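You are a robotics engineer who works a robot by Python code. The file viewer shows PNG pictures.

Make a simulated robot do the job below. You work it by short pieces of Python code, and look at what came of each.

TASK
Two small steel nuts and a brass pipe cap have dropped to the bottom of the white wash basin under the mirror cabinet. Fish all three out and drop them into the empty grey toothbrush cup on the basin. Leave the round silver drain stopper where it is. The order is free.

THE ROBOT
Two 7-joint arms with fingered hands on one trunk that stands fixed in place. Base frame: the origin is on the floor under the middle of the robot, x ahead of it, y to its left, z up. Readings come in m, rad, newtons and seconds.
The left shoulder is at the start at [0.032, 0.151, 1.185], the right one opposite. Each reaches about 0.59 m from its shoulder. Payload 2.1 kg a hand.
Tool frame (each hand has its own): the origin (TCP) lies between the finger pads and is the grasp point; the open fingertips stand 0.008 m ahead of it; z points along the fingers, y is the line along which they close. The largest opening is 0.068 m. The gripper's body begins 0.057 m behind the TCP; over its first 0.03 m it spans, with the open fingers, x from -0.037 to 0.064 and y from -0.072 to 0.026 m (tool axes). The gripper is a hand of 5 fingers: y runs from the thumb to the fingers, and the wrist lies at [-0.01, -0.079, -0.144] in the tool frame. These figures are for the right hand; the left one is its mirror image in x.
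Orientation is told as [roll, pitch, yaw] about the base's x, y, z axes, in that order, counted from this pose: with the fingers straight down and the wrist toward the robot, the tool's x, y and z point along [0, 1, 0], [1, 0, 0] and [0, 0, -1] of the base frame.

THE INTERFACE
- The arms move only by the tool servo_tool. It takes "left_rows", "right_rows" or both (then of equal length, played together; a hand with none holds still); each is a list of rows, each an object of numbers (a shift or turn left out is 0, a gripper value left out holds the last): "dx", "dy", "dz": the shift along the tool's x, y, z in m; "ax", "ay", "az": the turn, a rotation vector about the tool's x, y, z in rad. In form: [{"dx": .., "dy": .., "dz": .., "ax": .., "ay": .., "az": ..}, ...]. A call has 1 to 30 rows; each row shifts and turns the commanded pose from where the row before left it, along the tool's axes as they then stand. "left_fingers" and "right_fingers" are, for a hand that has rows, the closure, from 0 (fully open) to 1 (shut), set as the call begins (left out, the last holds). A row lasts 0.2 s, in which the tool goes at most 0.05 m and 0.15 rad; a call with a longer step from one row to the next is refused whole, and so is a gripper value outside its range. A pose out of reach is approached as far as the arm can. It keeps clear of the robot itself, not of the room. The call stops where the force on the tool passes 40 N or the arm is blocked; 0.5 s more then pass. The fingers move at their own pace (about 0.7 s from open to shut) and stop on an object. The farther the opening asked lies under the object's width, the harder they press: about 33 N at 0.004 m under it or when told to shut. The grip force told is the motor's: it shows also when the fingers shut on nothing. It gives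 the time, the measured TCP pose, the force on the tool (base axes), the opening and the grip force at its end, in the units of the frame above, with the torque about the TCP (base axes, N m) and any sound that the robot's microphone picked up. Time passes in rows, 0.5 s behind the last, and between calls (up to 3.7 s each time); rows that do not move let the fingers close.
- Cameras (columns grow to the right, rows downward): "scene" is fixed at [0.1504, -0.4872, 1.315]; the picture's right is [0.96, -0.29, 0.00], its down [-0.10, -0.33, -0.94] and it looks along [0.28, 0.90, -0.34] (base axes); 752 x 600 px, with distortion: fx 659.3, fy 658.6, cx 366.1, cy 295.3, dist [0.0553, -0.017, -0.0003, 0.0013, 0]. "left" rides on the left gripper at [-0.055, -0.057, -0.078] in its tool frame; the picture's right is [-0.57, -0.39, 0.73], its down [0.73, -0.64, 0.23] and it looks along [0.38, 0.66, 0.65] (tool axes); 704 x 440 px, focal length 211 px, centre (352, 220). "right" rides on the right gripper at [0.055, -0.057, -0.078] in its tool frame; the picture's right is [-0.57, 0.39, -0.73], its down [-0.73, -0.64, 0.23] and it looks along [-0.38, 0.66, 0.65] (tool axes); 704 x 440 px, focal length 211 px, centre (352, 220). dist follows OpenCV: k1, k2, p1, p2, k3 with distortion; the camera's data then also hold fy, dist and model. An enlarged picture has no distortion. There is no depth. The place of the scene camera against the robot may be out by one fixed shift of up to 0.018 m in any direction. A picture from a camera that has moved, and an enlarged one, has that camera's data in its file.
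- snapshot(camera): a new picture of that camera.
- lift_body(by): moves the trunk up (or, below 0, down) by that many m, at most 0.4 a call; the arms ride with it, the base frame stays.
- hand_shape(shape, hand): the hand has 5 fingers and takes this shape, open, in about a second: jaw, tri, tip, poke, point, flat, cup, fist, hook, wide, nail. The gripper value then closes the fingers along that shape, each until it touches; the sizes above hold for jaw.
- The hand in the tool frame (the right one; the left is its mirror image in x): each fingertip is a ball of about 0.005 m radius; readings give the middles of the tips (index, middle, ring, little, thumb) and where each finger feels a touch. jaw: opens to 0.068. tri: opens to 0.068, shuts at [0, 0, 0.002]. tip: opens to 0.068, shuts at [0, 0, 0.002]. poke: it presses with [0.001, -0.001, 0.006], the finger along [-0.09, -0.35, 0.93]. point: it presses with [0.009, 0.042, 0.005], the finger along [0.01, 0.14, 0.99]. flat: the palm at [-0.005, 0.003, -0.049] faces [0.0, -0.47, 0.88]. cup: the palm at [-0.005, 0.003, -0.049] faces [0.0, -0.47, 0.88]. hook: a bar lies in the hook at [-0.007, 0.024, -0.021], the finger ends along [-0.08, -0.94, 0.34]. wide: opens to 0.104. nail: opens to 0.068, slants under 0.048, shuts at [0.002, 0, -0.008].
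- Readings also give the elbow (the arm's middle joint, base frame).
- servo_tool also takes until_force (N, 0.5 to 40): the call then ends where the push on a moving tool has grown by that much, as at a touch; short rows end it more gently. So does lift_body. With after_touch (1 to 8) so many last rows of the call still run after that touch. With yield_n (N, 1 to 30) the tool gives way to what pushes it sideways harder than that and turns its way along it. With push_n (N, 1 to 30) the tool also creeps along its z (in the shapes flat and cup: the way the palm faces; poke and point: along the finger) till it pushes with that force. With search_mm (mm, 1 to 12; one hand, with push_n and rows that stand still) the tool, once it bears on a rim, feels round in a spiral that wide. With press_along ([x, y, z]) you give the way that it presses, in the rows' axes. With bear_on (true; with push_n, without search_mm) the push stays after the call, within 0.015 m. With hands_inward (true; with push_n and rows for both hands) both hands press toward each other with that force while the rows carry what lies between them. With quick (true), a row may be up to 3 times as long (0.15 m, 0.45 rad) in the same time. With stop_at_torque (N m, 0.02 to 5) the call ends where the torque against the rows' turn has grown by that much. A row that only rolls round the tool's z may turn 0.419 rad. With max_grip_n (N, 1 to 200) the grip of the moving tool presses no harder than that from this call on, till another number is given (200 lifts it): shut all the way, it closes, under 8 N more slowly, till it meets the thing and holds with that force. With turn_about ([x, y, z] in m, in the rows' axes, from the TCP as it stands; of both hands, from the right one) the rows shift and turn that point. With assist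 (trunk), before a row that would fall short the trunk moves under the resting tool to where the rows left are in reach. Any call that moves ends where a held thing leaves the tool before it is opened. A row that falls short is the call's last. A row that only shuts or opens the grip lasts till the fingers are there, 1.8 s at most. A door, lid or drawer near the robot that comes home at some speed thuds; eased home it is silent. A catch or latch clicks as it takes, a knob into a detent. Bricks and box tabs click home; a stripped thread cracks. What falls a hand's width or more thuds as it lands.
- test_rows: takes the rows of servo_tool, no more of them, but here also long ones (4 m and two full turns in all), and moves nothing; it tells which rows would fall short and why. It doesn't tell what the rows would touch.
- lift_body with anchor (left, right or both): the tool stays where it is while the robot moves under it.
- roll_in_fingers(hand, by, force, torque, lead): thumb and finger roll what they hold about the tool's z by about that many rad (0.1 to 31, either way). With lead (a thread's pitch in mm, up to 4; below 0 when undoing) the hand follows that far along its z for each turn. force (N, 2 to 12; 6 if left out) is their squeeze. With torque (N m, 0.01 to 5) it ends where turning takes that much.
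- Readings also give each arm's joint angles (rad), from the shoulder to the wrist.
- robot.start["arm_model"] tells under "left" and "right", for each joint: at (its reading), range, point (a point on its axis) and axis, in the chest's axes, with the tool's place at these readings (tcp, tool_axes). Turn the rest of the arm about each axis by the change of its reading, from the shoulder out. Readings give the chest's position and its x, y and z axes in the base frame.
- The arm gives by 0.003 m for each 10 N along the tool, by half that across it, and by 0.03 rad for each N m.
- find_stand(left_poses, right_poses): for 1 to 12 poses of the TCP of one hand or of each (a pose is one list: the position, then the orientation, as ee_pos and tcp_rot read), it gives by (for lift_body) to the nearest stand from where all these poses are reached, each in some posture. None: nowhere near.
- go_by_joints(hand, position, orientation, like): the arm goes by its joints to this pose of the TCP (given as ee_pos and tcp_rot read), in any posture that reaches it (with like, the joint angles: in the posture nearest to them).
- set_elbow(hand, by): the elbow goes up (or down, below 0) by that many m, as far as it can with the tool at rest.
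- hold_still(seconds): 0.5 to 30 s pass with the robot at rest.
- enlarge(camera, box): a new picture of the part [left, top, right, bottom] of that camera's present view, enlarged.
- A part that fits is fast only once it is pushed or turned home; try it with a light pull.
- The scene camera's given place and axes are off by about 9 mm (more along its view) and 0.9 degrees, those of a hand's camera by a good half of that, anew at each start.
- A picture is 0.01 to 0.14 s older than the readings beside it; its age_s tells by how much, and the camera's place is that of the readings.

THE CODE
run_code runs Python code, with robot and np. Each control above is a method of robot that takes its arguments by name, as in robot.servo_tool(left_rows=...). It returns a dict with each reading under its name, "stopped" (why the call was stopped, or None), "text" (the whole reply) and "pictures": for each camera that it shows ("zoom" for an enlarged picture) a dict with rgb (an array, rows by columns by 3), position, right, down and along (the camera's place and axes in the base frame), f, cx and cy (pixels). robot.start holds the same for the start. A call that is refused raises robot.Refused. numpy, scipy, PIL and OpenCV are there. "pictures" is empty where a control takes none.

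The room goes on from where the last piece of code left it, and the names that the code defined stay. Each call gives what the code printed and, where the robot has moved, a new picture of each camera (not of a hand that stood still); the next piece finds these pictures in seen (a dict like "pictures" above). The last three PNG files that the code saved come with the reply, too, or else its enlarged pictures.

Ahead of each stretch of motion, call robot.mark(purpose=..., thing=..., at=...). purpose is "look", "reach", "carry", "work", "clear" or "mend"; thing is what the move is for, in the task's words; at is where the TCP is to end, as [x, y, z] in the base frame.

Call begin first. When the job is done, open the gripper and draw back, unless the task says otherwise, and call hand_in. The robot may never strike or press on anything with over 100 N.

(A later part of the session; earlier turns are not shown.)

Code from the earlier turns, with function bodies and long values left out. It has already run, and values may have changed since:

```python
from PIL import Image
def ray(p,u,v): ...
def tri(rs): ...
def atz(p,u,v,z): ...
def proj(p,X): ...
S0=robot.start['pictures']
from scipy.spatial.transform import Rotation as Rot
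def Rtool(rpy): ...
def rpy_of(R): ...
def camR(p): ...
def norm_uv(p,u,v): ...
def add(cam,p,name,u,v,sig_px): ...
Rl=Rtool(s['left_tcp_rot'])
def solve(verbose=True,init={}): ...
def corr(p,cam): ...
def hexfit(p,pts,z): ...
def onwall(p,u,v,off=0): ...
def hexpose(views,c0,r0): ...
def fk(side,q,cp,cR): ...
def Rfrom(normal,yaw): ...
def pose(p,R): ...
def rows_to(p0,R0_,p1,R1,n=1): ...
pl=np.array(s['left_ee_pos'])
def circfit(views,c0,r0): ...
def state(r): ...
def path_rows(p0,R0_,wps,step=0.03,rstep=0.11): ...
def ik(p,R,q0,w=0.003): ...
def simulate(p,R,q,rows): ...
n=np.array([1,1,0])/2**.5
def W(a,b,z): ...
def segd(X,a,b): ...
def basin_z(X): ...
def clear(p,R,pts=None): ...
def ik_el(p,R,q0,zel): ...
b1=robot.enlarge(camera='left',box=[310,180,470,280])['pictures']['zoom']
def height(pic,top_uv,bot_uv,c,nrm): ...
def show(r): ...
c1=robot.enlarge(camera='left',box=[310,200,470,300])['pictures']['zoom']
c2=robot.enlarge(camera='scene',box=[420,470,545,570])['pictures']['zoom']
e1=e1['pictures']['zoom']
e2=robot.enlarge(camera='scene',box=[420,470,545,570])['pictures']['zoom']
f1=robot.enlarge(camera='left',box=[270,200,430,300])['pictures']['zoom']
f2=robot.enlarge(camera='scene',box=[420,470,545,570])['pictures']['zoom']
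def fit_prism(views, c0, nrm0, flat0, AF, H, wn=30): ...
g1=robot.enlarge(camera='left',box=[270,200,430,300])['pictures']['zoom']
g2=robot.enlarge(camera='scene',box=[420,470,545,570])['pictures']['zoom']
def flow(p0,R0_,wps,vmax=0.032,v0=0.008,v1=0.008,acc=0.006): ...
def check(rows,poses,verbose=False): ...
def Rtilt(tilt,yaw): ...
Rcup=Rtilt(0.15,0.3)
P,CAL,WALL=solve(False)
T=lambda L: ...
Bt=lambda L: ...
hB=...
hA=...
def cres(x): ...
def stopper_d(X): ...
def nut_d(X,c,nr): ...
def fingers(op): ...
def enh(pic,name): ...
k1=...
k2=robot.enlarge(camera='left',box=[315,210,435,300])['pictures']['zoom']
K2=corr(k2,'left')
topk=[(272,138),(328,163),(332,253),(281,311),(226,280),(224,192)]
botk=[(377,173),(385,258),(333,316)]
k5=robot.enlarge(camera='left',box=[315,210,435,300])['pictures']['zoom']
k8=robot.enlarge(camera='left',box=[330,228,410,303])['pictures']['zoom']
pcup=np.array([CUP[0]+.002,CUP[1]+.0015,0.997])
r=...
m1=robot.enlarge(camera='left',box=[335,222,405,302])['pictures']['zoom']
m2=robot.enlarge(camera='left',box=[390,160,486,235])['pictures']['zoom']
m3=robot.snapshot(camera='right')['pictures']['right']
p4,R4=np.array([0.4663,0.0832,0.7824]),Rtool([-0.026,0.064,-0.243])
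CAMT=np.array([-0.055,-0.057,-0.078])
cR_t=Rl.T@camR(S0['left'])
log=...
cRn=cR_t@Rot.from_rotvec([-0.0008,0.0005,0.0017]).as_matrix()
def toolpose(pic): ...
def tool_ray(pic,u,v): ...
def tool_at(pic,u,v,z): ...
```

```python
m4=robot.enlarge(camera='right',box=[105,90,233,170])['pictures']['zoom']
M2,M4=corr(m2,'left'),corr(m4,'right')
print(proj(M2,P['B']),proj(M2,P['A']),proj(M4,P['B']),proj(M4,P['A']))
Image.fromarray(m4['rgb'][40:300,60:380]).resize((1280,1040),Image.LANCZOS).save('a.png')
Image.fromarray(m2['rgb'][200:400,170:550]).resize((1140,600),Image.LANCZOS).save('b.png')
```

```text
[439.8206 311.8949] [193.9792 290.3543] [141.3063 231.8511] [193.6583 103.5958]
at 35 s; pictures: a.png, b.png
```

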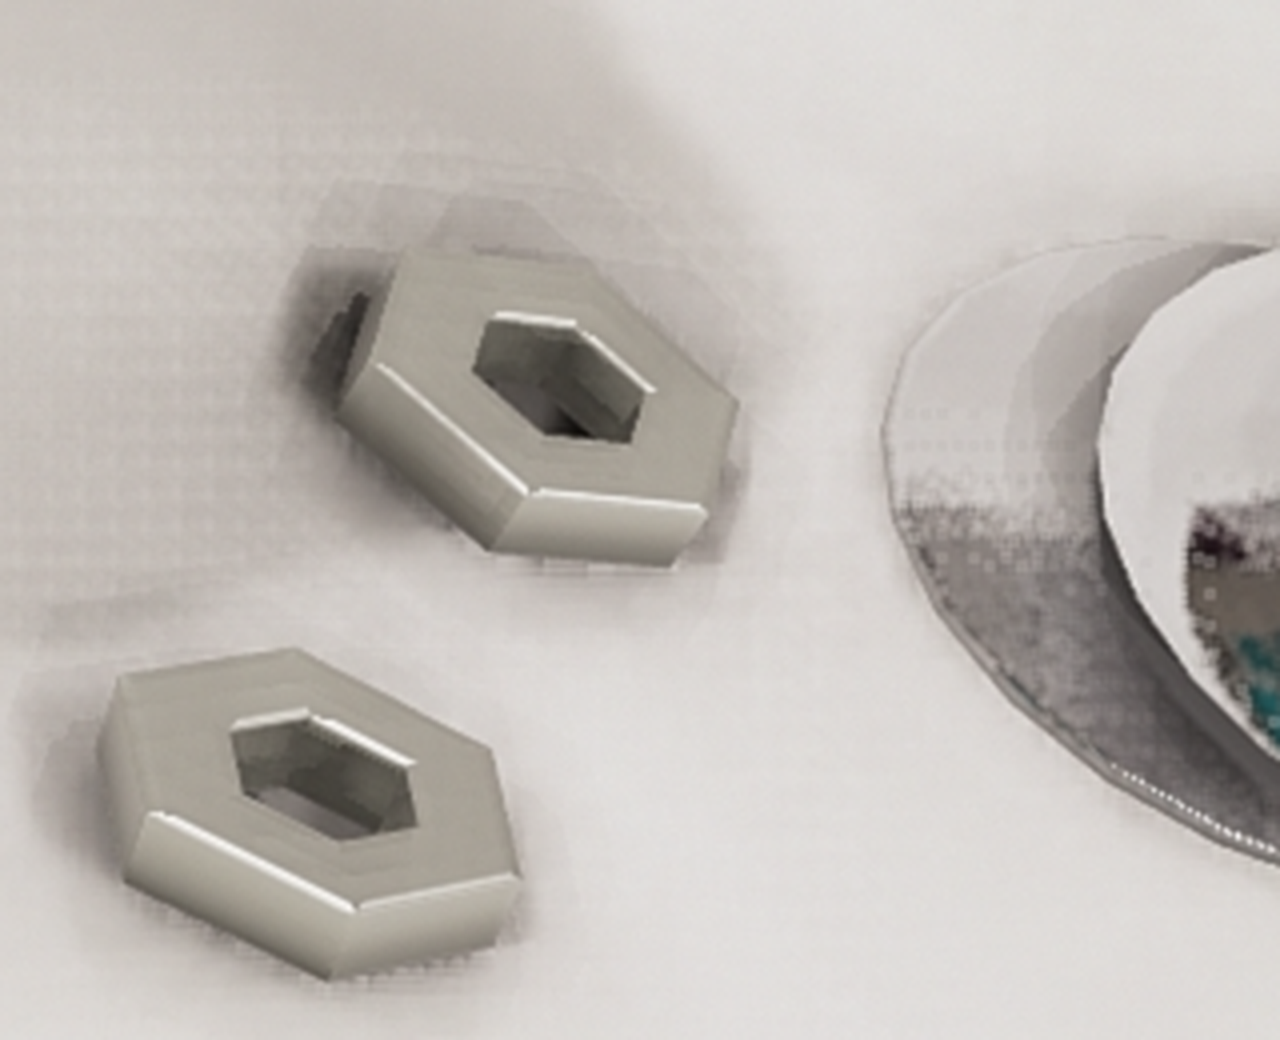

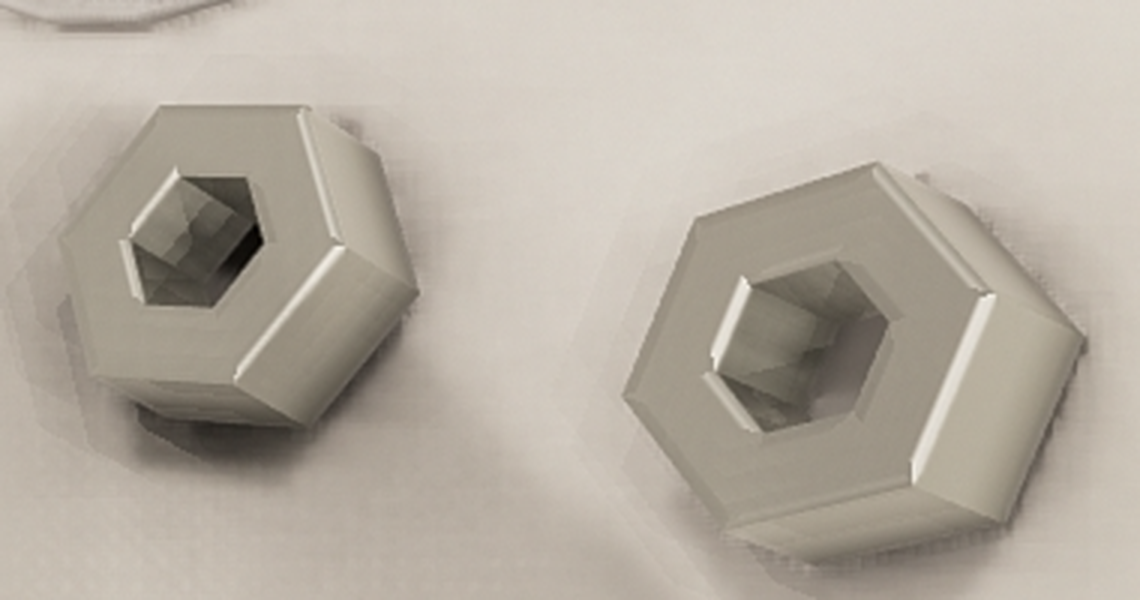

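```python
ca=lambda L:[(60+(u+.5)/4-.5,40+(v+.5)/4-.5) for u,v in L];cb=lambda L:[(170+(u+.5)/3-.5,200+(v+.5)/3-.5) for u,v in L]
Ar=ca([(405,250),(587,262),(740,401),(706,508),(530,492),(380,364)]);Al=cb([(160,105),(305,105),(342,245),(236,379),(93,376),(60,238)])
Br=ca([(120,676),(293,648),(492,747),(519,877),(356,910),(152,812)]);Bl=cb([(694,218),(876,162),(992,294),(914,483),(728,530),(622,396)])
Arb=ca([(337,413),(490,551),(675,568)]);Alb=cb([(380,155),(418,290),(305,428)]);Brb=ca([(124,882),(329,981),(494,947)]);Blb=cb([(1083,338),(1003,524),(815,566)])
fa=fit_prism([(M4,T(Ar)+Bt(Arb)),(M2,T(Al)+Bt(Alb))],P['A']+[-.005,-.005,0],hA['normal'],np.radians(10),.0144,.0065,wn=1)
fb=fit_prism([(M4,T(Br)+Bt(Brb)),(M2,T(Bl)+Bt(Blb))],P['B'],hB['normal'],np.radians(25),.0144,.0065,wn=1)
print(fa,np.degrees(fa[2]));print(fb,np.degrees(fb[2]),fb[0]-P['B'])
print(hexpose([(M4,Ar),(M2,Al)],fa[0],.008),hexpose([(M4,Br),(M2,Bl)],fb[0],.008))
PA2=fa[0]-(fb[0]-P['B']);print('A now',PA2)
NP={'A':(PA2,fa[1]),'B':(P['B'],hB['normal'])}
for nm,y0 in(('A',np.degrees(fa[2])),('B',25.8)):
    for yw in(y0-60,y0,y0+60):
        c_,nn=NP[nm];Rq=Rfrom(nn,np.radians(yw));g=c_-nn*.0066+Rq[:,2]*.003+Rq[:,0]*.003+Rq[:,1]*.002
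        X=g+(fingers(.025)+[-.001,0,0])@Rq.T;o='A' if nm=='B' else 'B'
        print(nm,round(yw,1),'stopper %.4f'%(stopper_d(X).min()-.0055),'other nut %.4f'%(nut_d(X,*NP[o]).min()-.0055),'max n %.3f'%((X@n).max()+.005),clear(g,Rq))
```

```text
(array([0.4536, 0.1661, 0.7795]), array([ 0.1475, -0.1064,  0.9833]), np.float64(0.15061488601755146), np.float64(1.318487379251358)) 8.629597300649655
(array([0.4257, 0.1494, 0.7824]), array([0.1678, 0.0132, 0.9857]), np.float64(0.44944223952127293), np.float64(1.6250155226185847)) 25.75114345947679 [ 0.0011  0.001  -0.0031]
{'normal': array([ 0.1397, -0.1039,  0.9847]), 'flat': np.float64(8.9), 'AF': np.float64(0.0145), 'rms': np.float64(0.71)} {'normal': array([0.1598, 0.0284, 0.9867]), 'flat': np.float64(25.7), 'AF': np.float64(0.0147), 'rms': np.float64(0.29)}
A now [0.4525 0.1651 0.7826]
A -51.4 stopper -0.0014 other nut 0.0227 max n 0.471 {'spout': 0.026, 'aer': 0.028, 'lever': 0.07, 'tap': 0.058, 'cup': 0.012, 'basin': 0.004, 'wall': 0.134}
A 8.6 stopper 0.0086 other nut 0.0018 max n 0.478 {'spout': 0.035, 'aer': 0.04, 'lever': 0.083, 'tap': 0.072, 'cup': 0.059, 'basin': -0.003, 'wall': 0.153}
A 68.6 stopper 0.0236 other nut 0.0048 max n 0.476 {'spout': 0.035, 'aer': 0.039, 'lever': 0.09, 'tap': 0.083, 'cup': 0.063, 'basin': -0.001, 'wall': 0.168}
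B -34.2 stopper 0.0196 other nut 0.0095 max n 0.445 {'spout': 0.049, 'aer': 0.052, 'lever': 0.09, 'tap': 0.089, 'cup': 0.046, 'basin': 0.001, 'wall': 0.173}
B 25.8 stopper 0.0237 other nut -0.0048 max n 0.448 {'spout': 0.053, 'aer': 0.06, 'lever': 0.097, 'tap': 0.105, 'cup': 0.071, 'basin': 0.001, 'wall': 0.186}
B 85.8 stopper 0.0461 other nut 0.0153 max n 0.440 {'spout': 0.037, 'aer': 0.043, 'lever': 0.089, 'tap': 0.111, 'cup': 0.086, 'basin': 0.001, 'wall': 0.2}
at 35 s; pictures: none, as the robot has not moved
```

```python
p,R=toolpose(m1)
nB=np.array([.17,.02,.985]);RB=Rfrom(nB,np.radians(-34.2))
hovB=P['B']-RB@np.array([-.0034,-.0025,-.005])
wps=[(hovB-RB[:,2]*.035+[-.006,.006,0],Rfrom([.16,.0,.985],np.radians(-30))),(hovB-RB[:,2]*.014,RB),(hovB,RB)]
rows,poses=flow(p,R,wps,vmax=.016,acc=0.003,v0=.008,v1=.003)
if check(rows,poses,True):
    robot.mark(purpose='reach',thing='steel nut',at=(hovB+RB[:,2]*.005).tolist())
    r=robot.servo_tool(left_rows=rows,left_fingers=0.63);show(r)
    n1=robot.enlarge(camera='left',box=[315,210,435,300])['pictures']['zoom']
    p,R=toolpose(n1);print(p,hovB,'B pred',proj(corr(n1,'left'),P['B']),R.T@(P['B']-p))
```

```text
[0.4084 0.1749 0.8602] {'spout': 0.042, 'aer': 0.043, 'lever': 0.092, 'tap': 0.092, 'cup': 0.064, 'basin': 0.076, 'wall': 0.181}
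[0.4132 0.1714 0.8527] {'spout': 0.04, 'aer': 0.043, 'lever': 0.09, 'tap': 0.086, 'cup': 0.068, 'basin': 0.071, 'wall': 0.18}
[0.4186 0.167  0.8425] {'spout': 0.041, 'aer': 0.04, 'lever': 0.081, 'tap': 0.081, 'cup': 0.073, 'basin': 0.064, 'wall': 0.179}
[0.4236 0.1621 0.8304] {'spout': 0.042, 'aer': 0.041, 'lever': 0.074, 'tap': 0.077, 'cup': 0.061, 'basin': 0.054, 'wall': 0.179}
[0.4271 0.1574 0.8176] {'spout': 0.045, 'aer': 0.044, 'lever': 0.071, 'tap': 0.077, 'cup': 0.052, 'basin': 0.043, 'wall': 0.179}
[0.4292 0.1528 0.8055] {'spout': 0.043, 'aer': 0.048, 'lever': 0.073, 'tap': 0.079, 'cup': 0.046, 'basin': 0.032, 'wall': 0.174}
[0.4301 0.15   0.7955] {'spout': 0.043, 'aer': 0.049, 'lever': 0.077, 'tap': 0.081, 'cup': 0.044, 'basin': 0.022, 'wall': 0.171}
[0.4296 0.1497 0.7876] {'spout': 0.045, 'aer': 0.05, 'lever': 0.082, 'tap': 0.083, 'cup': 0.045, 'basin': 0.014, 'wall': 0.172}
[0.4284 0.1496 0.7825] {'spout': 0.047, 'aer': 0.052, 'lever': 0.086, 'tap': 0.085, 'cup': 0.046, 'basin': 0.009, 'wall': 0.173}
[0.4277 0.1496 0.7799] {'spout': 0.048, 'aer': 0.053, 'lever': 0.088, 'tap': 0.087, 'cup': 0.046, 'basin': 0.006, 'wall': 0.173}
10 rows; max turn 0.133 {'spout': 0.04, 'aer': 0.04, 'lever': 0.071, 'tap': 0.077, 'cup': 0.044, 'basin': 0.006, 'wall': 0.171}
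every row is in reach
stopped None
time_s 37.2
left_ee_pos [0.4281, 0.1488, 0.7804]
left_tcp_rot [-0.119, 0.127, -0.611]
left_ft_force [-0.2, -0.8, 0.3]
left_opening 0.0243
left_finger_force 0.0
left_fingertips [[-0.0015, 0.0173, -0.0064], [0.0056, -0.0026, -0.0308], [0.0166, -0.0054, -0.036], [0.0239, -0.0049, -0.0413], [0.0004, -0.0179, -0.008]]
left_joint angles [1.656, 0.822, -1.82, 1.421, 1.719, -0.763, -0.04]
left_elbow [0.216, 0.2945, 0.9868]
> left joints allow a turn about the tool's z of: [0.873, -2.269]
[0.4279 0.1489 0.7793] [0.4277 0.1496 0.7799] B pred [321.0412 223.7872] [-0.003  -0.0031 -0.0056]
at 37 s; pictures: scene, left, 191_zoom.png
```

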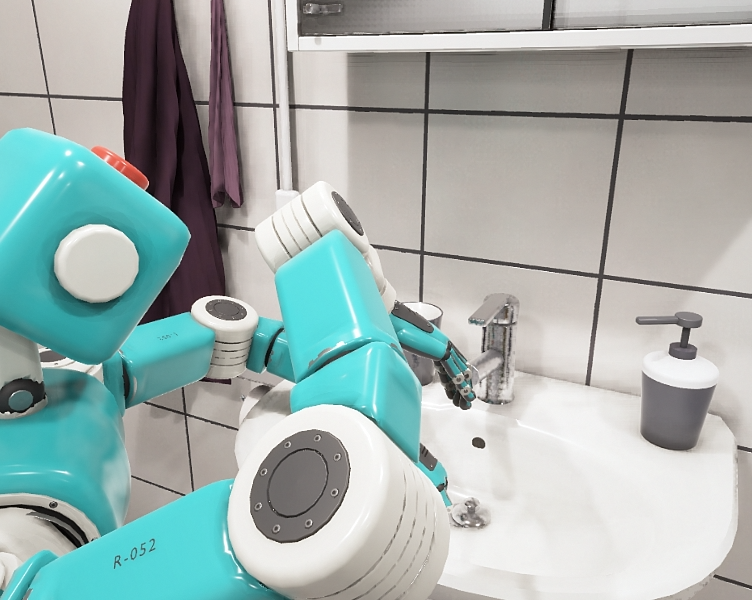

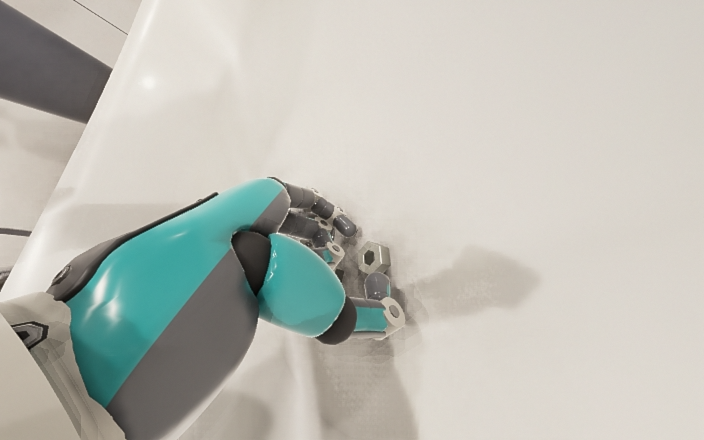

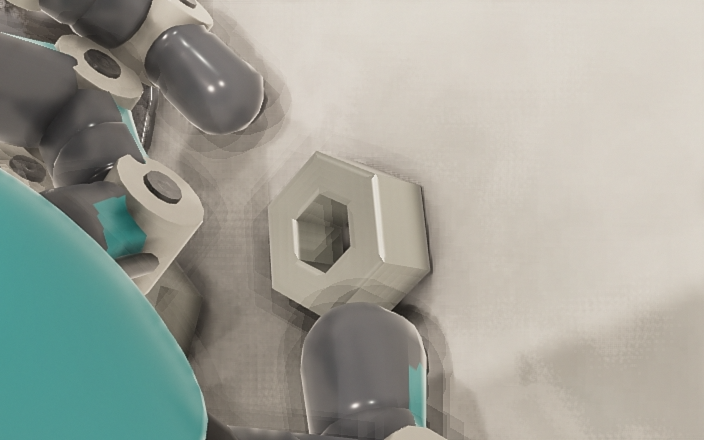

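```python
topn=[(317,151),(377,175),(383,262),(273,288),(268,203)]
for z in(-.0045,-.0056,-.0066):print(z,tool_at(n1,321,233,z))
cN,nN,fN,eN=fit_prism([(corr(n1,'left'),T(topn)+Bt([(422,186),(430,270)]))],P['B'],nB,np.radians(-34),.0144,.0065,wn=3)
print(R.T@(cN-p),R.T@nN,np.degrees(fN),eN)
pk,Rk=toolpose(k2);cK=fit_prism([(K2,T(topk)+Bt(botk))],P['A'],hA['normal'],np.radians(-3),.0144,.0065,wn=3)[0];print('earlier, at touch',Rk.T@(cK-pk))
print('commanded - actual, tool',R.T@(hovB-p))
```

```text
-0.0045 [-0.0018 -0.0031 -0.0045]
-0.0056 [-0.0025 -0.0038 -0.0056]
-0.0066 [-0.0031 -0.0045 -0.0066]
[-0.0031 -0.0044 -0.0062] [ 0.0077  0.0205 -0.9998] -35.36379825838188 1.1232899685913766
earlier, at touch [-0.0024 -0.0033 -0.0114]
commanded - actual, tool [ 0.0004 -0.0006 -0.0006]
at 37 s; pictures: none, as the robot has not moved
```

```python
r=robot.servo_tool(left_rows=[dict(dx=.0007,dy=-.0007,dz=.002),dict(dz=.0015),dict(dz=.0015),dict(dz=.0015),dict(dz=.0015)],until_force=1.5);show(r)
n2=robot.enlarge(camera='left',box=[315,210,435,300])['pictures']['zoom']
p,R=toolpose(n2);print(p,'B pred',proj(corr(n2,'left'),P['B']),R.T@(P['B']-p))
```

```text
stopped stopped in row 5 (left hand): the force on the tool changed by as much as was asked; the commanded pose now lies on the row's line, as far along as the tool got
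time_s 38.9
left_ee_pos [0.4256, 0.1496, 0.7738]
left_tcp_rot [-0.119, 0.125, -0.611]
left_ft_force [0.5, 0.1, 0.9]
left_opening 0.0246
left_finger_force 0.1
left_fingertips [[-0.0015, 0.0173, -0.0064], [0.0056, -0.0026, -0.0308], [0.0166, -0.0054, -0.036], [0.0239, -0.0049, -0.0413], [0.0004, -0.0179, -0.008]]
left_joint angles [1.641, 0.822, -1.819, 1.415, 1.714, -0.749, -0.045]
left_elbow [0.2183, 0.294, 0.9845]
> left_touch: [[-0.0035, 0.0151, -0.0022], -, -, -, -]
> left joints allow a turn about the tool's z of: [0.873, -2.269]
> stopped in row 5 (left hand): the force on the tool changed by as much as was asked; the commanded pose now lies on the row's line, as far along as the tool got
[0.4274 0.1499 0.7734] B pred [285.6449 205.1877] [-0.0043 -0.0029 -0.0115]
at 39 s; pictures: scene, left, 194_zoom.png
```

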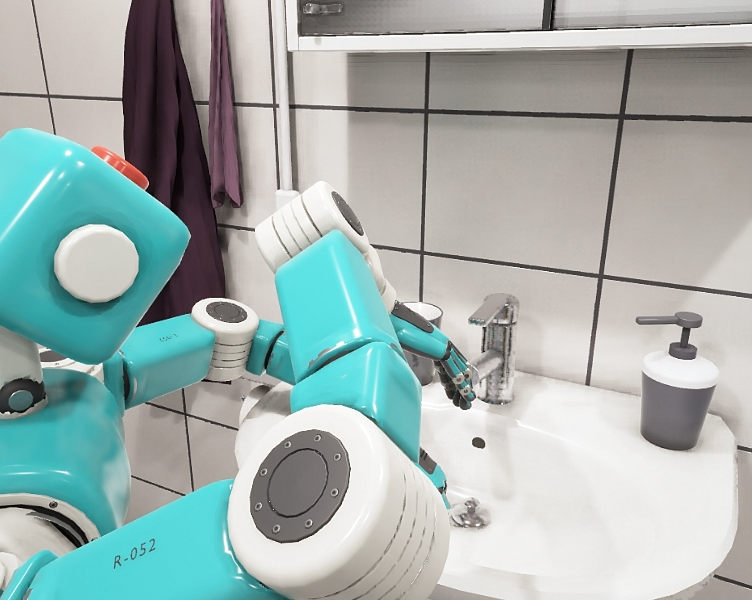

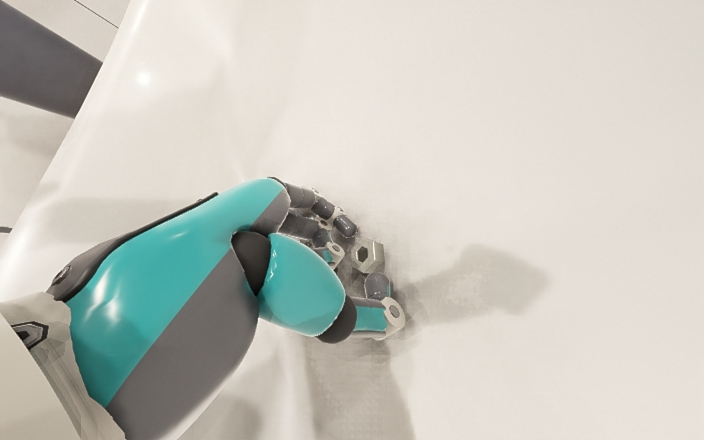

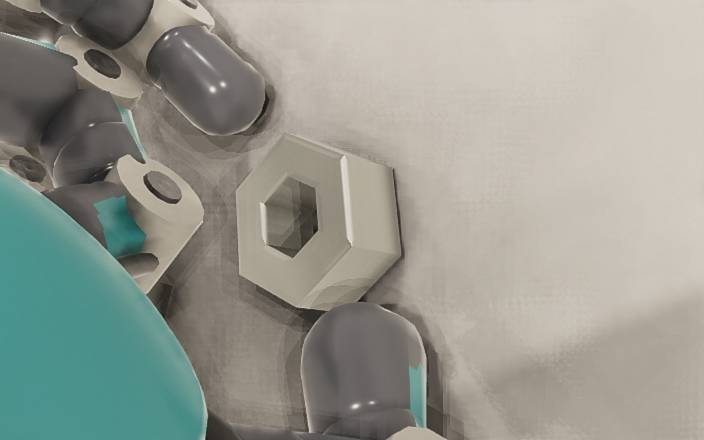

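```python
r=robot.servo_tool(left_rows=[dict()],left_fingers=1.0,max_grip_n=3,push_n=2);show(r)
n3=robot.enlarge(camera='left',box=[315,210,435,300])['pictures']['zoom']
```

```text
stopped None
time_s 40.4
left_ee_pos [0.4272, 0.1499, 0.7735]
left_tcp_rot [-0.119, 0.125, -0.611]
left_ft_force [0.9, -0.5, 1.7]
left_opening 0.0122
left_finger_force 3.0
left_fingertips [[-0.0021, 0.0093, -0.0078], [0.0064, -0.0022, -0.0346], [0.0156, -0.0056, -0.0401], [0.0245, -0.0045, -0.0433], [-0.0006, -0.0136, -0.008]]
left_joint angles [1.637, 0.82, -1.82, 1.414, 1.714, -0.747, -0.045]
left_elbow [0.2144, 0.2926, 0.9836]
> left_touch: [[-0.0017, 0.0058, -0.0061], -, -, -, [-0.0021, -0.0091, -0.0083]]
> left joints allow a turn about the tool's z of: [0.873, -2.269]
at 40 s; pictures: scene, left, 197_zoom.png
```

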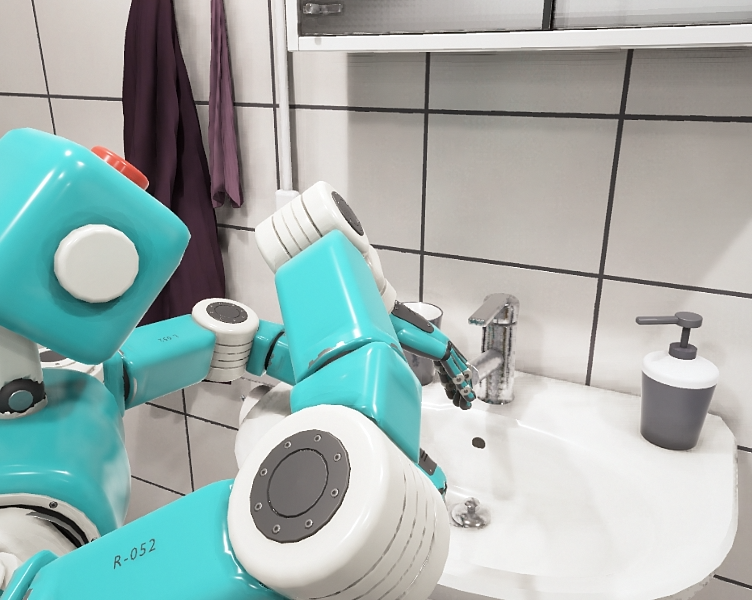

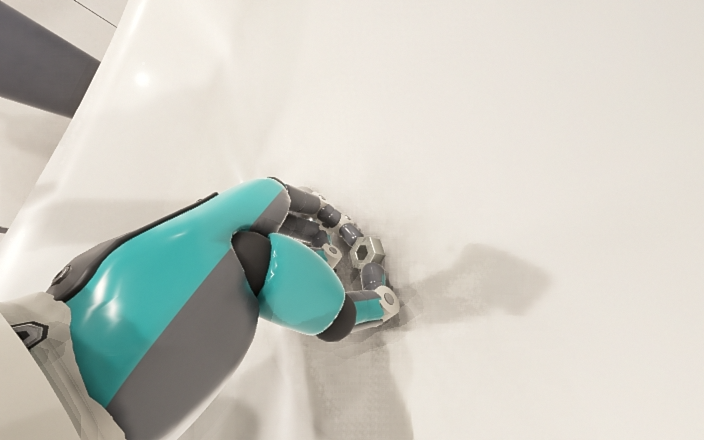

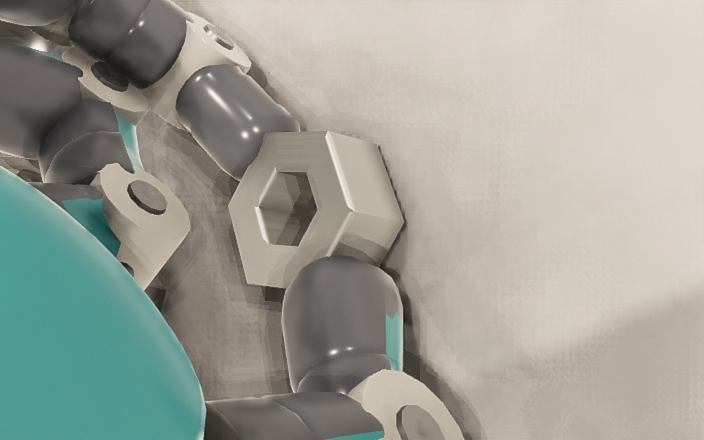

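```python
robot.mark(purpose='carry',thing='steel nut',at=pcup.tolist())
r=robot.servo_tool(left_rows=[dict(dz=-.008)]*2);show(r)
n4=robot.enlarge(camera='left',box=[315,210,435,300])['pictures']['zoom']
```

```text
stopped None
time_s 41.2
left_ee_pos [0.4303, 0.1509, 0.7896]
left_tcp_rot [-0.119, 0.127, -0.611]
left_ft_force [0.2, -0.9, -0.2]
left_opening 0.0113
left_finger_force 3.1
left_fingertips [[-0.0031, 0.0088, -0.0067], [0.0064, -0.0022, -0.0346], [0.0163, -0.0042, -0.0402], [0.0238, -0.0052, -0.0439], [-0.0013, -0.0122, -0.0088]]
left_joint angles [1.669, 0.824, -1.801, 1.414, 1.728, -0.792, -0.049]
left_elbow [0.2161, 0.2974, 0.9902]
> left_touch: [[-0.0007, 0.0076, -0.0066], -, -, -, [-0.0018, -0.0085, -0.008]]
> left joints allow a turn about the tool's z of: [0.873, -2.269]
at 41 s; pictures: scene, left, 200_zoom.png
```

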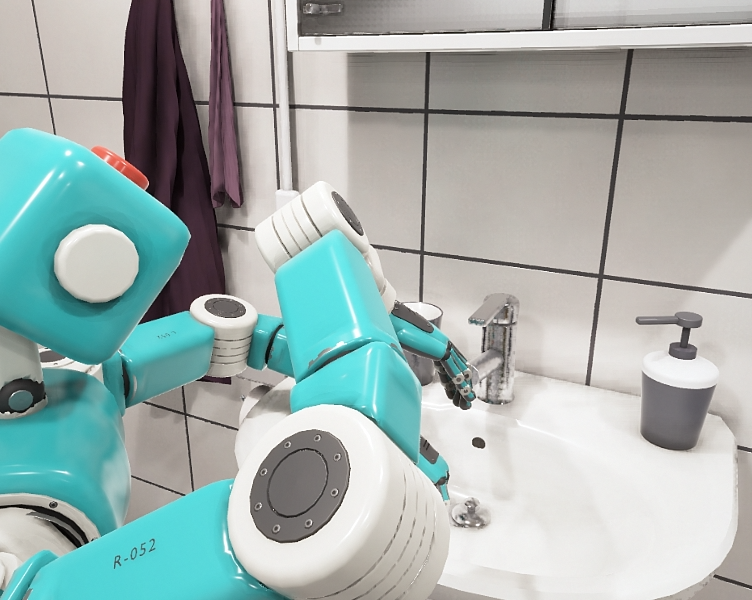

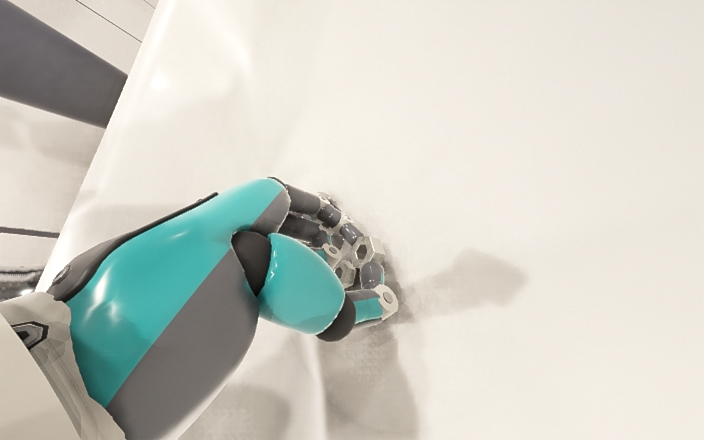

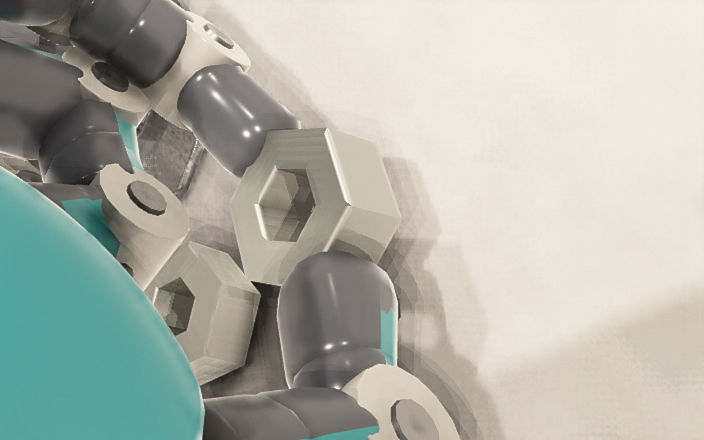

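```python
p,R=toolpose(n4)
wps=[([0.422,0.152,0.83],Rfrom([.12,.01,1],np.radians(-28))),([0.388,0.19,0.91],Rfrom([.02,0,1],-.15)),([0.397,0.24,0.988],Rtilt(.08,.12)),([0.452,0.288,1.013],Rtilt(.15,.27)),(pcup,Rcup)]
rows,poses=flow(p,R,wps,acc=0.006,v0=.01,v1=.007,vmax=.034)
if check(rows,poses):
    r=robot.servo_tool(left_rows=rows);show(r)
    k9=robot.enlarge(camera='left',box=[320,185,560,335])['pictures']['zoom']
```

```text
15 rows; max turn 0.12 {'spout': 0.038, 'aer': 0.039, 'lever': 0.069, 'tap': 0.069, 'cup': 0.017, 'basin': 0.023, 'wall': 0.041}
every row is in reach
stopped None
time_s 44.6
left_ee_pos [0.4829, 0.3072, 0.9971]
left_tcp_rot [0.001, -0.155, 0.293]
left_ft_force [0.0, -0.1, -0.3]
left_opening 0.0114
left_finger_force 2.5
left_fingertips [[-0.0031, 0.0088, -0.0067], [0.0064, -0.0022, -0.0346], [0.0163, -0.0042, -0.0402], [0.024, -0.0043, -0.0441], [-0.0024, -0.0119, -0.0078]]
left_joint angles [2.161, 0.927, -1.733, 1.176, 1.325, -1.168, 0.571]
left_elbow [0.191, 0.3097, 1.0624]
> left_touch: [[-0.0017, 0.0062, -0.0082], -, -, -, [-0.0011, -0.01, -0.0078]]
> left joints allow a turn about the tool's z of: [0.873, -1.222]
at 45 s; pictures: scene, left, 204_zoom.png
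```

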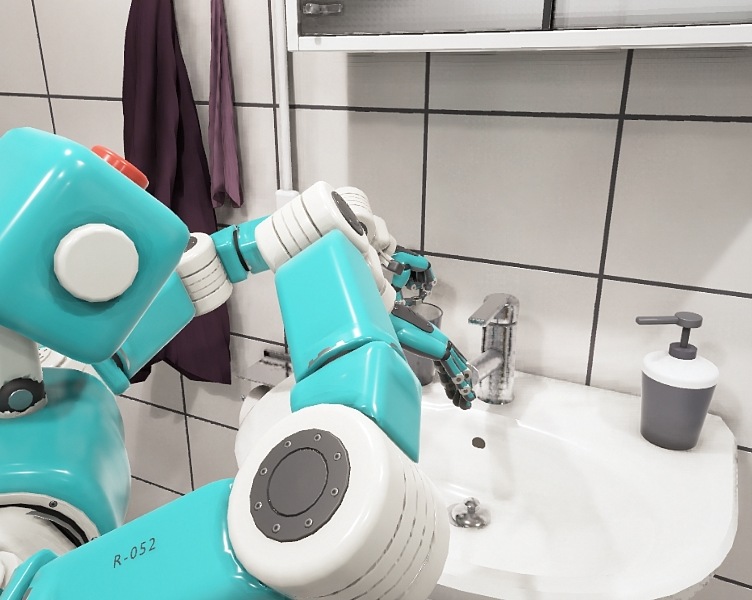

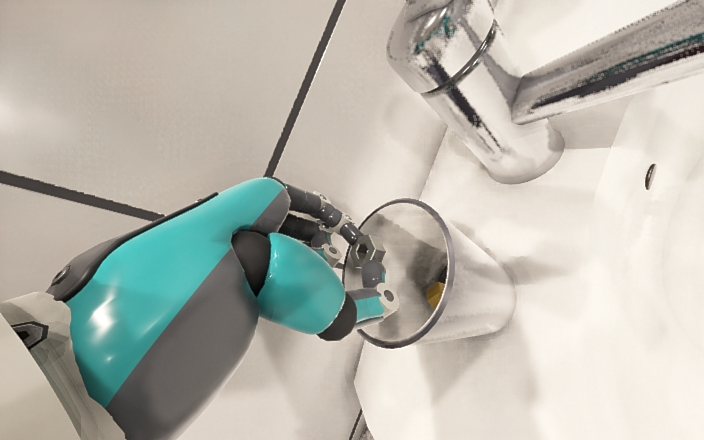

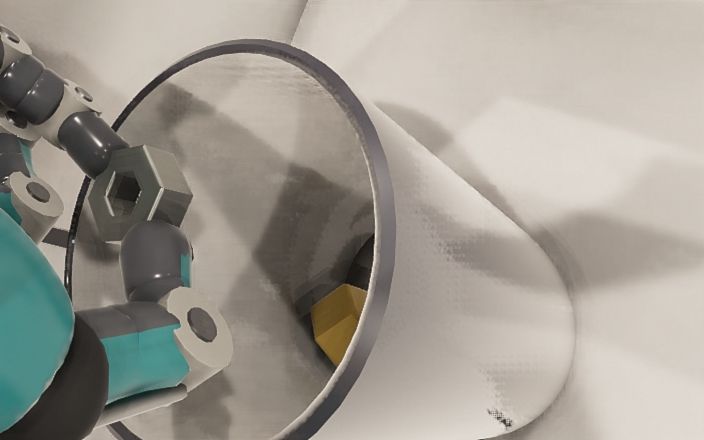

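```python
robot.mark(purpose='clear',thing='steel nut',at=pcup.tolist())
r=robot.servo_tool(left_rows=[dict()],left_fingers=0.63);show(r)
o1=robot.enlarge(camera='left',box=[320,185,560,335])['pictures']['zoom']
o2=robot.enlarge(camera='right',box=[105,90,233,170])['pictures']['zoom']
```

```text
stopped None
time_s 45.9
left_ee_pos [0.4827, 0.3072, 0.9973]
left_tcp_rot [0.001, -0.157, 0.293]
left_ft_force [-0.4, -0.4, 0.4]
left_opening 0.0253
left_finger_force 0.1
left_fingertips [[-0.0013, 0.0167, -0.0084], [0.006, -0.0025, -0.0302], [0.0162, -0.0054, -0.0375], [0.0238, -0.0047, -0.0415], [0.0001, -0.0178, -0.0076]]
left_joint angles [2.161, 0.927, -1.733, 1.178, 1.323, -1.168, 0.572]
left_elbow [0.1862, 0.3118, 1.0654]
> left joints allow a turn about the tool's z of: [0.873, -1.222]
> heard: thud
at 46 s; pictures: scene, left, 207_zoom.png, 208_zoom.png
```

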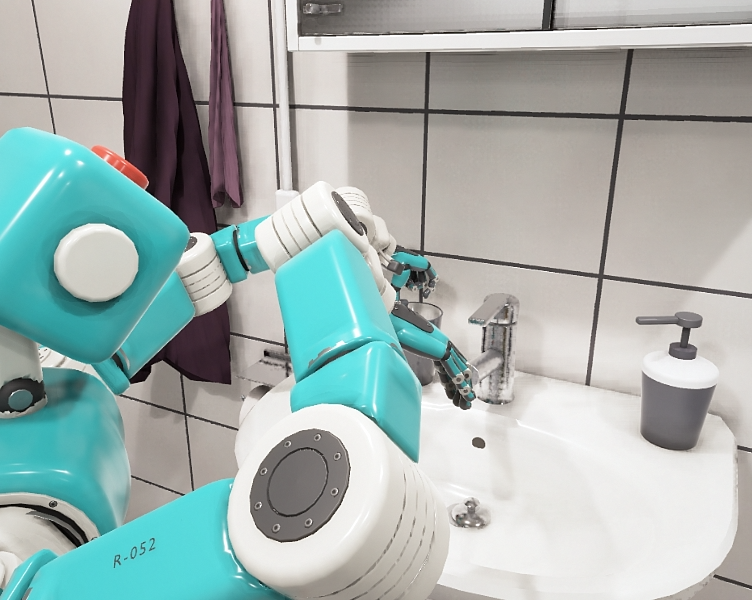

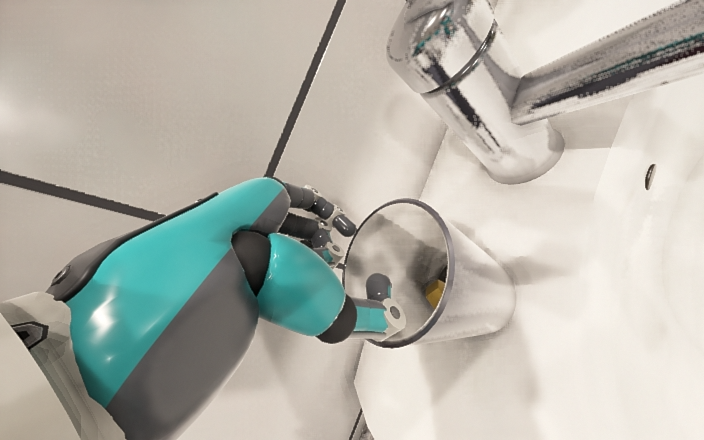

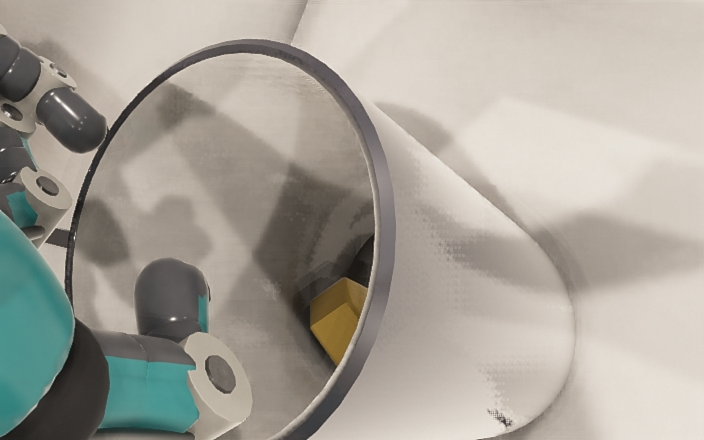

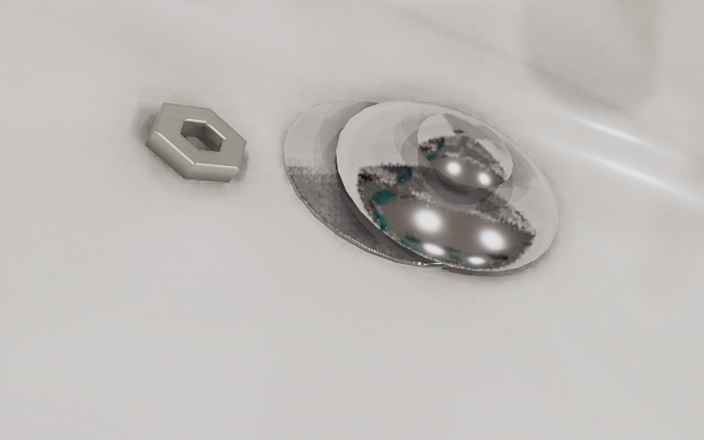

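```python
p,R=toolpose(o1)
nA=np.array([.14,-.107,.984]);RA=Rfrom(nA,np.radians(8.8))
hovA=PA2-RA@np.array([-.0036,-.0025,-.005])
wps=[([0.452,0.288,1.012],Rcup),([0.397,0.24,0.985],Rtilt(.08,.25)),([0.388,0.193,0.90],Rfrom([.02,-.04,1],.2)),([0.437,0.165,0.82],Rfrom([.11,-.10,1],np.radians(9))),(hovA-RA[:,2]*.014,RA),(hovA,RA)]
rows,poses=flow(p,R,wps,acc=0.004,v0=.01,v1=.002)
if check(rows,poses):
    robot.mark(purpose='reach',thing='steel nut',at=(hovA+RA[:,2]*.006).tolist())
    r=robot.servo_tool(left_rows=rows);show(r)
    q1_=robot.enlarge(camera='left',box=[315,210,435,300])['pictures']['zoom']
    p,R=toolpose(q1_);print(p,hovA,'A pred',proj(corr(q1_,'left'),PA2),R.T@(PA2-p),'commanded - actual',R.T@(hovA-p))
```

```text
18 rows; max turn 0.041 {'spout': 0.027, 'aer': 0.035, 'lever': 0.068, 'tap': 0.061, 'cup': 0.022, 'basin': 0.001, 'wall': 0.051}
every row is in reach
stopped None
time_s 49.8
left_ee_pos [0.4534, 0.1689, 0.7794]
left_tcp_rot [0.129, 0.125, 0.173]
left_ft_force [-0.5, 0.8, 0.2]
left_opening 0.0253
left_finger_force 0.0
left_fingertips [[-0.0013, 0.0167, -0.0084], [0.006, -0.0025, -0.0302], [0.0161, -0.0044, -0.036], [0.0238, -0.0047, -0.0415], [-0.0015, -0.0176, -0.0084]]
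left_joint angles [1.756, 0.656, -1.95, 1.454, 1.087, -1.061, 1.14]
left_elbow [0.2402, 0.2678, 0.9984]
> left joints allow a turn about the tool's z of: [1.396, -1.222]
[0.4527 0.1693 0.7796] [0.4537 0.1696 0.7779] A pred [332.1521 207.7017] [-0.0037 -0.0012 -0.0034] commanded - actual [-0.0001  0.0013  0.0016]
at 50 s; pictures: scene, left, 212_zoom.png
```

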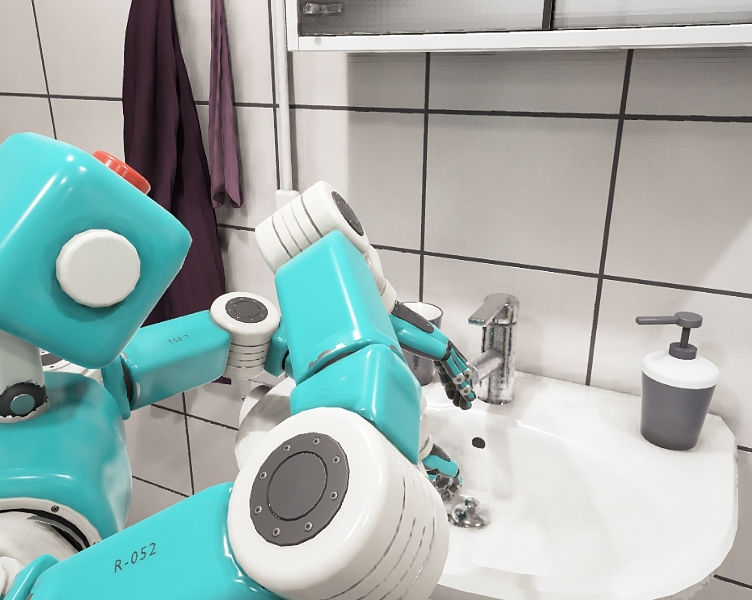

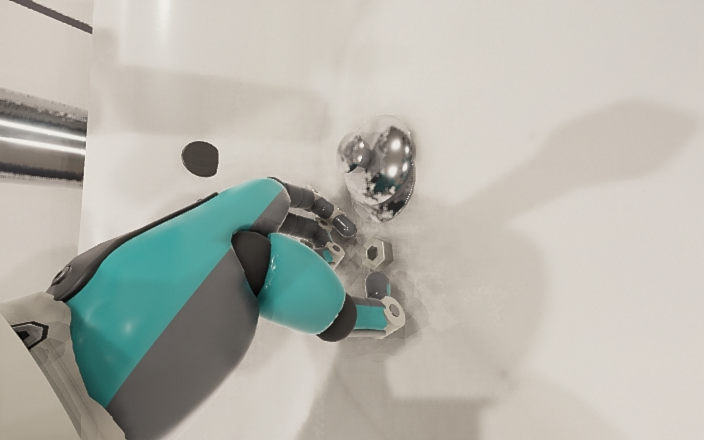

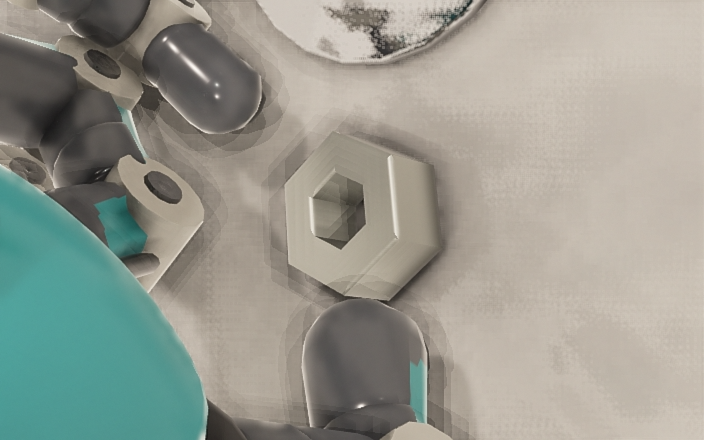

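```python
r=robot.servo_tool(left_rows=[dict(dz=.002),dict(dz=.0015),dict(dz=.0015),dict(dz=.0015),dict(dz=.0015),dict(dz=.0015)],until_force=1.5);show(r)
q2_=robot.enlarge(camera='left',box=[315,210,435,300])['pictures']['zoom']
p,R=toolpose(q2_);print(p,'A pred',proj(corr(q2_,'left'),PA2),R.T@(PA2-p))
```

```text
stopped stopped in row 6 (left hand): the force on the tool changed by as much as was asked; the commanded pose now lies on the row's line, as far along as the tool got
time_s 51.9
left_ee_pos [0.4524, 0.1705, 0.7719]
left_tcp_rot [0.126, 0.124, 0.173]
left_ft_force [0.0, 0.2, 1.6]
left_opening 0.0247
left_finger_force 0.1
left_fingertips [[-0.0011, 0.0177, -0.0072], [0.006, -0.0025, -0.0302], [0.0161, -0.0044, -0.036], [0.0238, -0.0047, -0.0415], [-0.0009, -0.0171, -0.0081]]
left_joint angles [1.733, 0.656, -1.953, 1.447, 1.066, -1.045, 1.15]
left_elbow [0.2376, 0.265, 0.9964]
> left_touch: [[-0.0026, 0.0142, -0.0017], -, -, -, -]
> left joints allow a turn about the tool's z of: [1.396, -1.222]
> stopped in row 6 (left hand): the force on the tool changed by as much as was asked; the commanded pose now lies on the row's line, as far along as the tool got
[0.4525 0.1701 0.7727] A pred [287.4315 204.6764] [-0.0037 -0.0021 -0.0103]
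at 52 s; pictures: scene, left, 215_zoom.png
```

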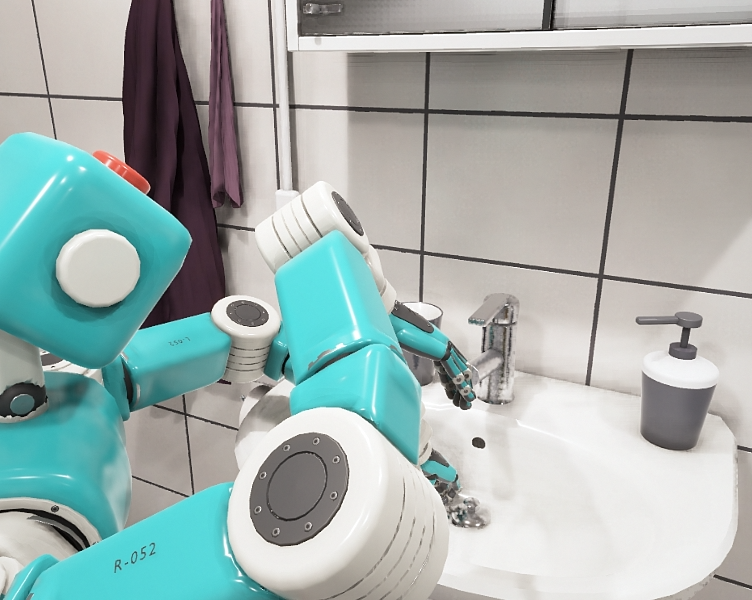

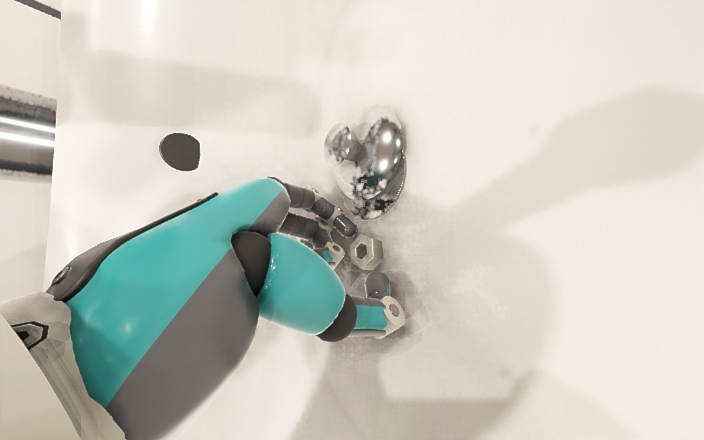

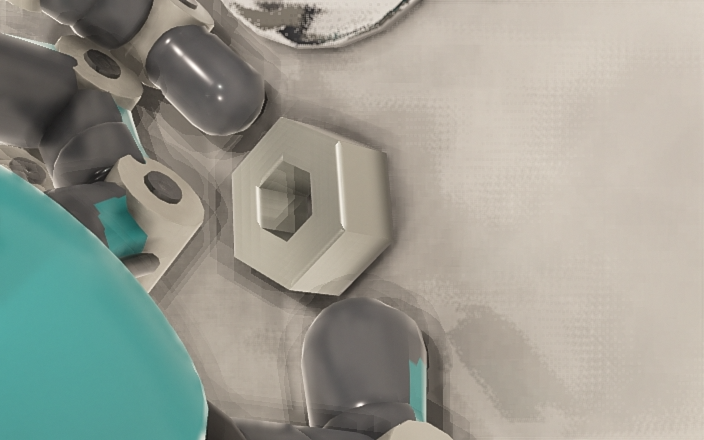

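```python
r=robot.servo_tool(left_rows=[dict(dx=-.0004)]+[dict()]*4,left_fingers=1.0,max_grip_n=3,push_n=2);show(r)
q3_=robot.enlarge(camera='left',box=[315,210,435,300])['pictures']['zoom']
```

```text
stopped stopped in row 1 (left hand): the held thing left the tool; the commanded pose is now the measured one
time_s 53.3
left_ee_pos [0.4522, 0.17, 0.7714]
left_tcp_rot [0.127, 0.125, 0.171]
left_ft_force [-1.4, -0.8, 1.2]
left_opening 0.0074
left_finger_force 2.9
left_fingertips [[-0.0018, 0.006, -0.0078], [0.0052, -0.0023, -0.0346], [0.0154, -0.005, -0.039], [0.0239, -0.0058, -0.0432], [-0.0012, -0.008, -0.0091]]
left_joint angles [1.731, 0.654, -1.951, 1.447, 1.065, -1.045, 1.152]
left_elbow [0.2376, 0.265, 0.9964]
> left joints allow a turn about the tool's z of: [1.396, -1.222]
> stopped in row 1 (left hand): the held thing left the tool; the commanded pose is now the measured one
at 53 s; pictures: scene, left, 218_zoom.png
```

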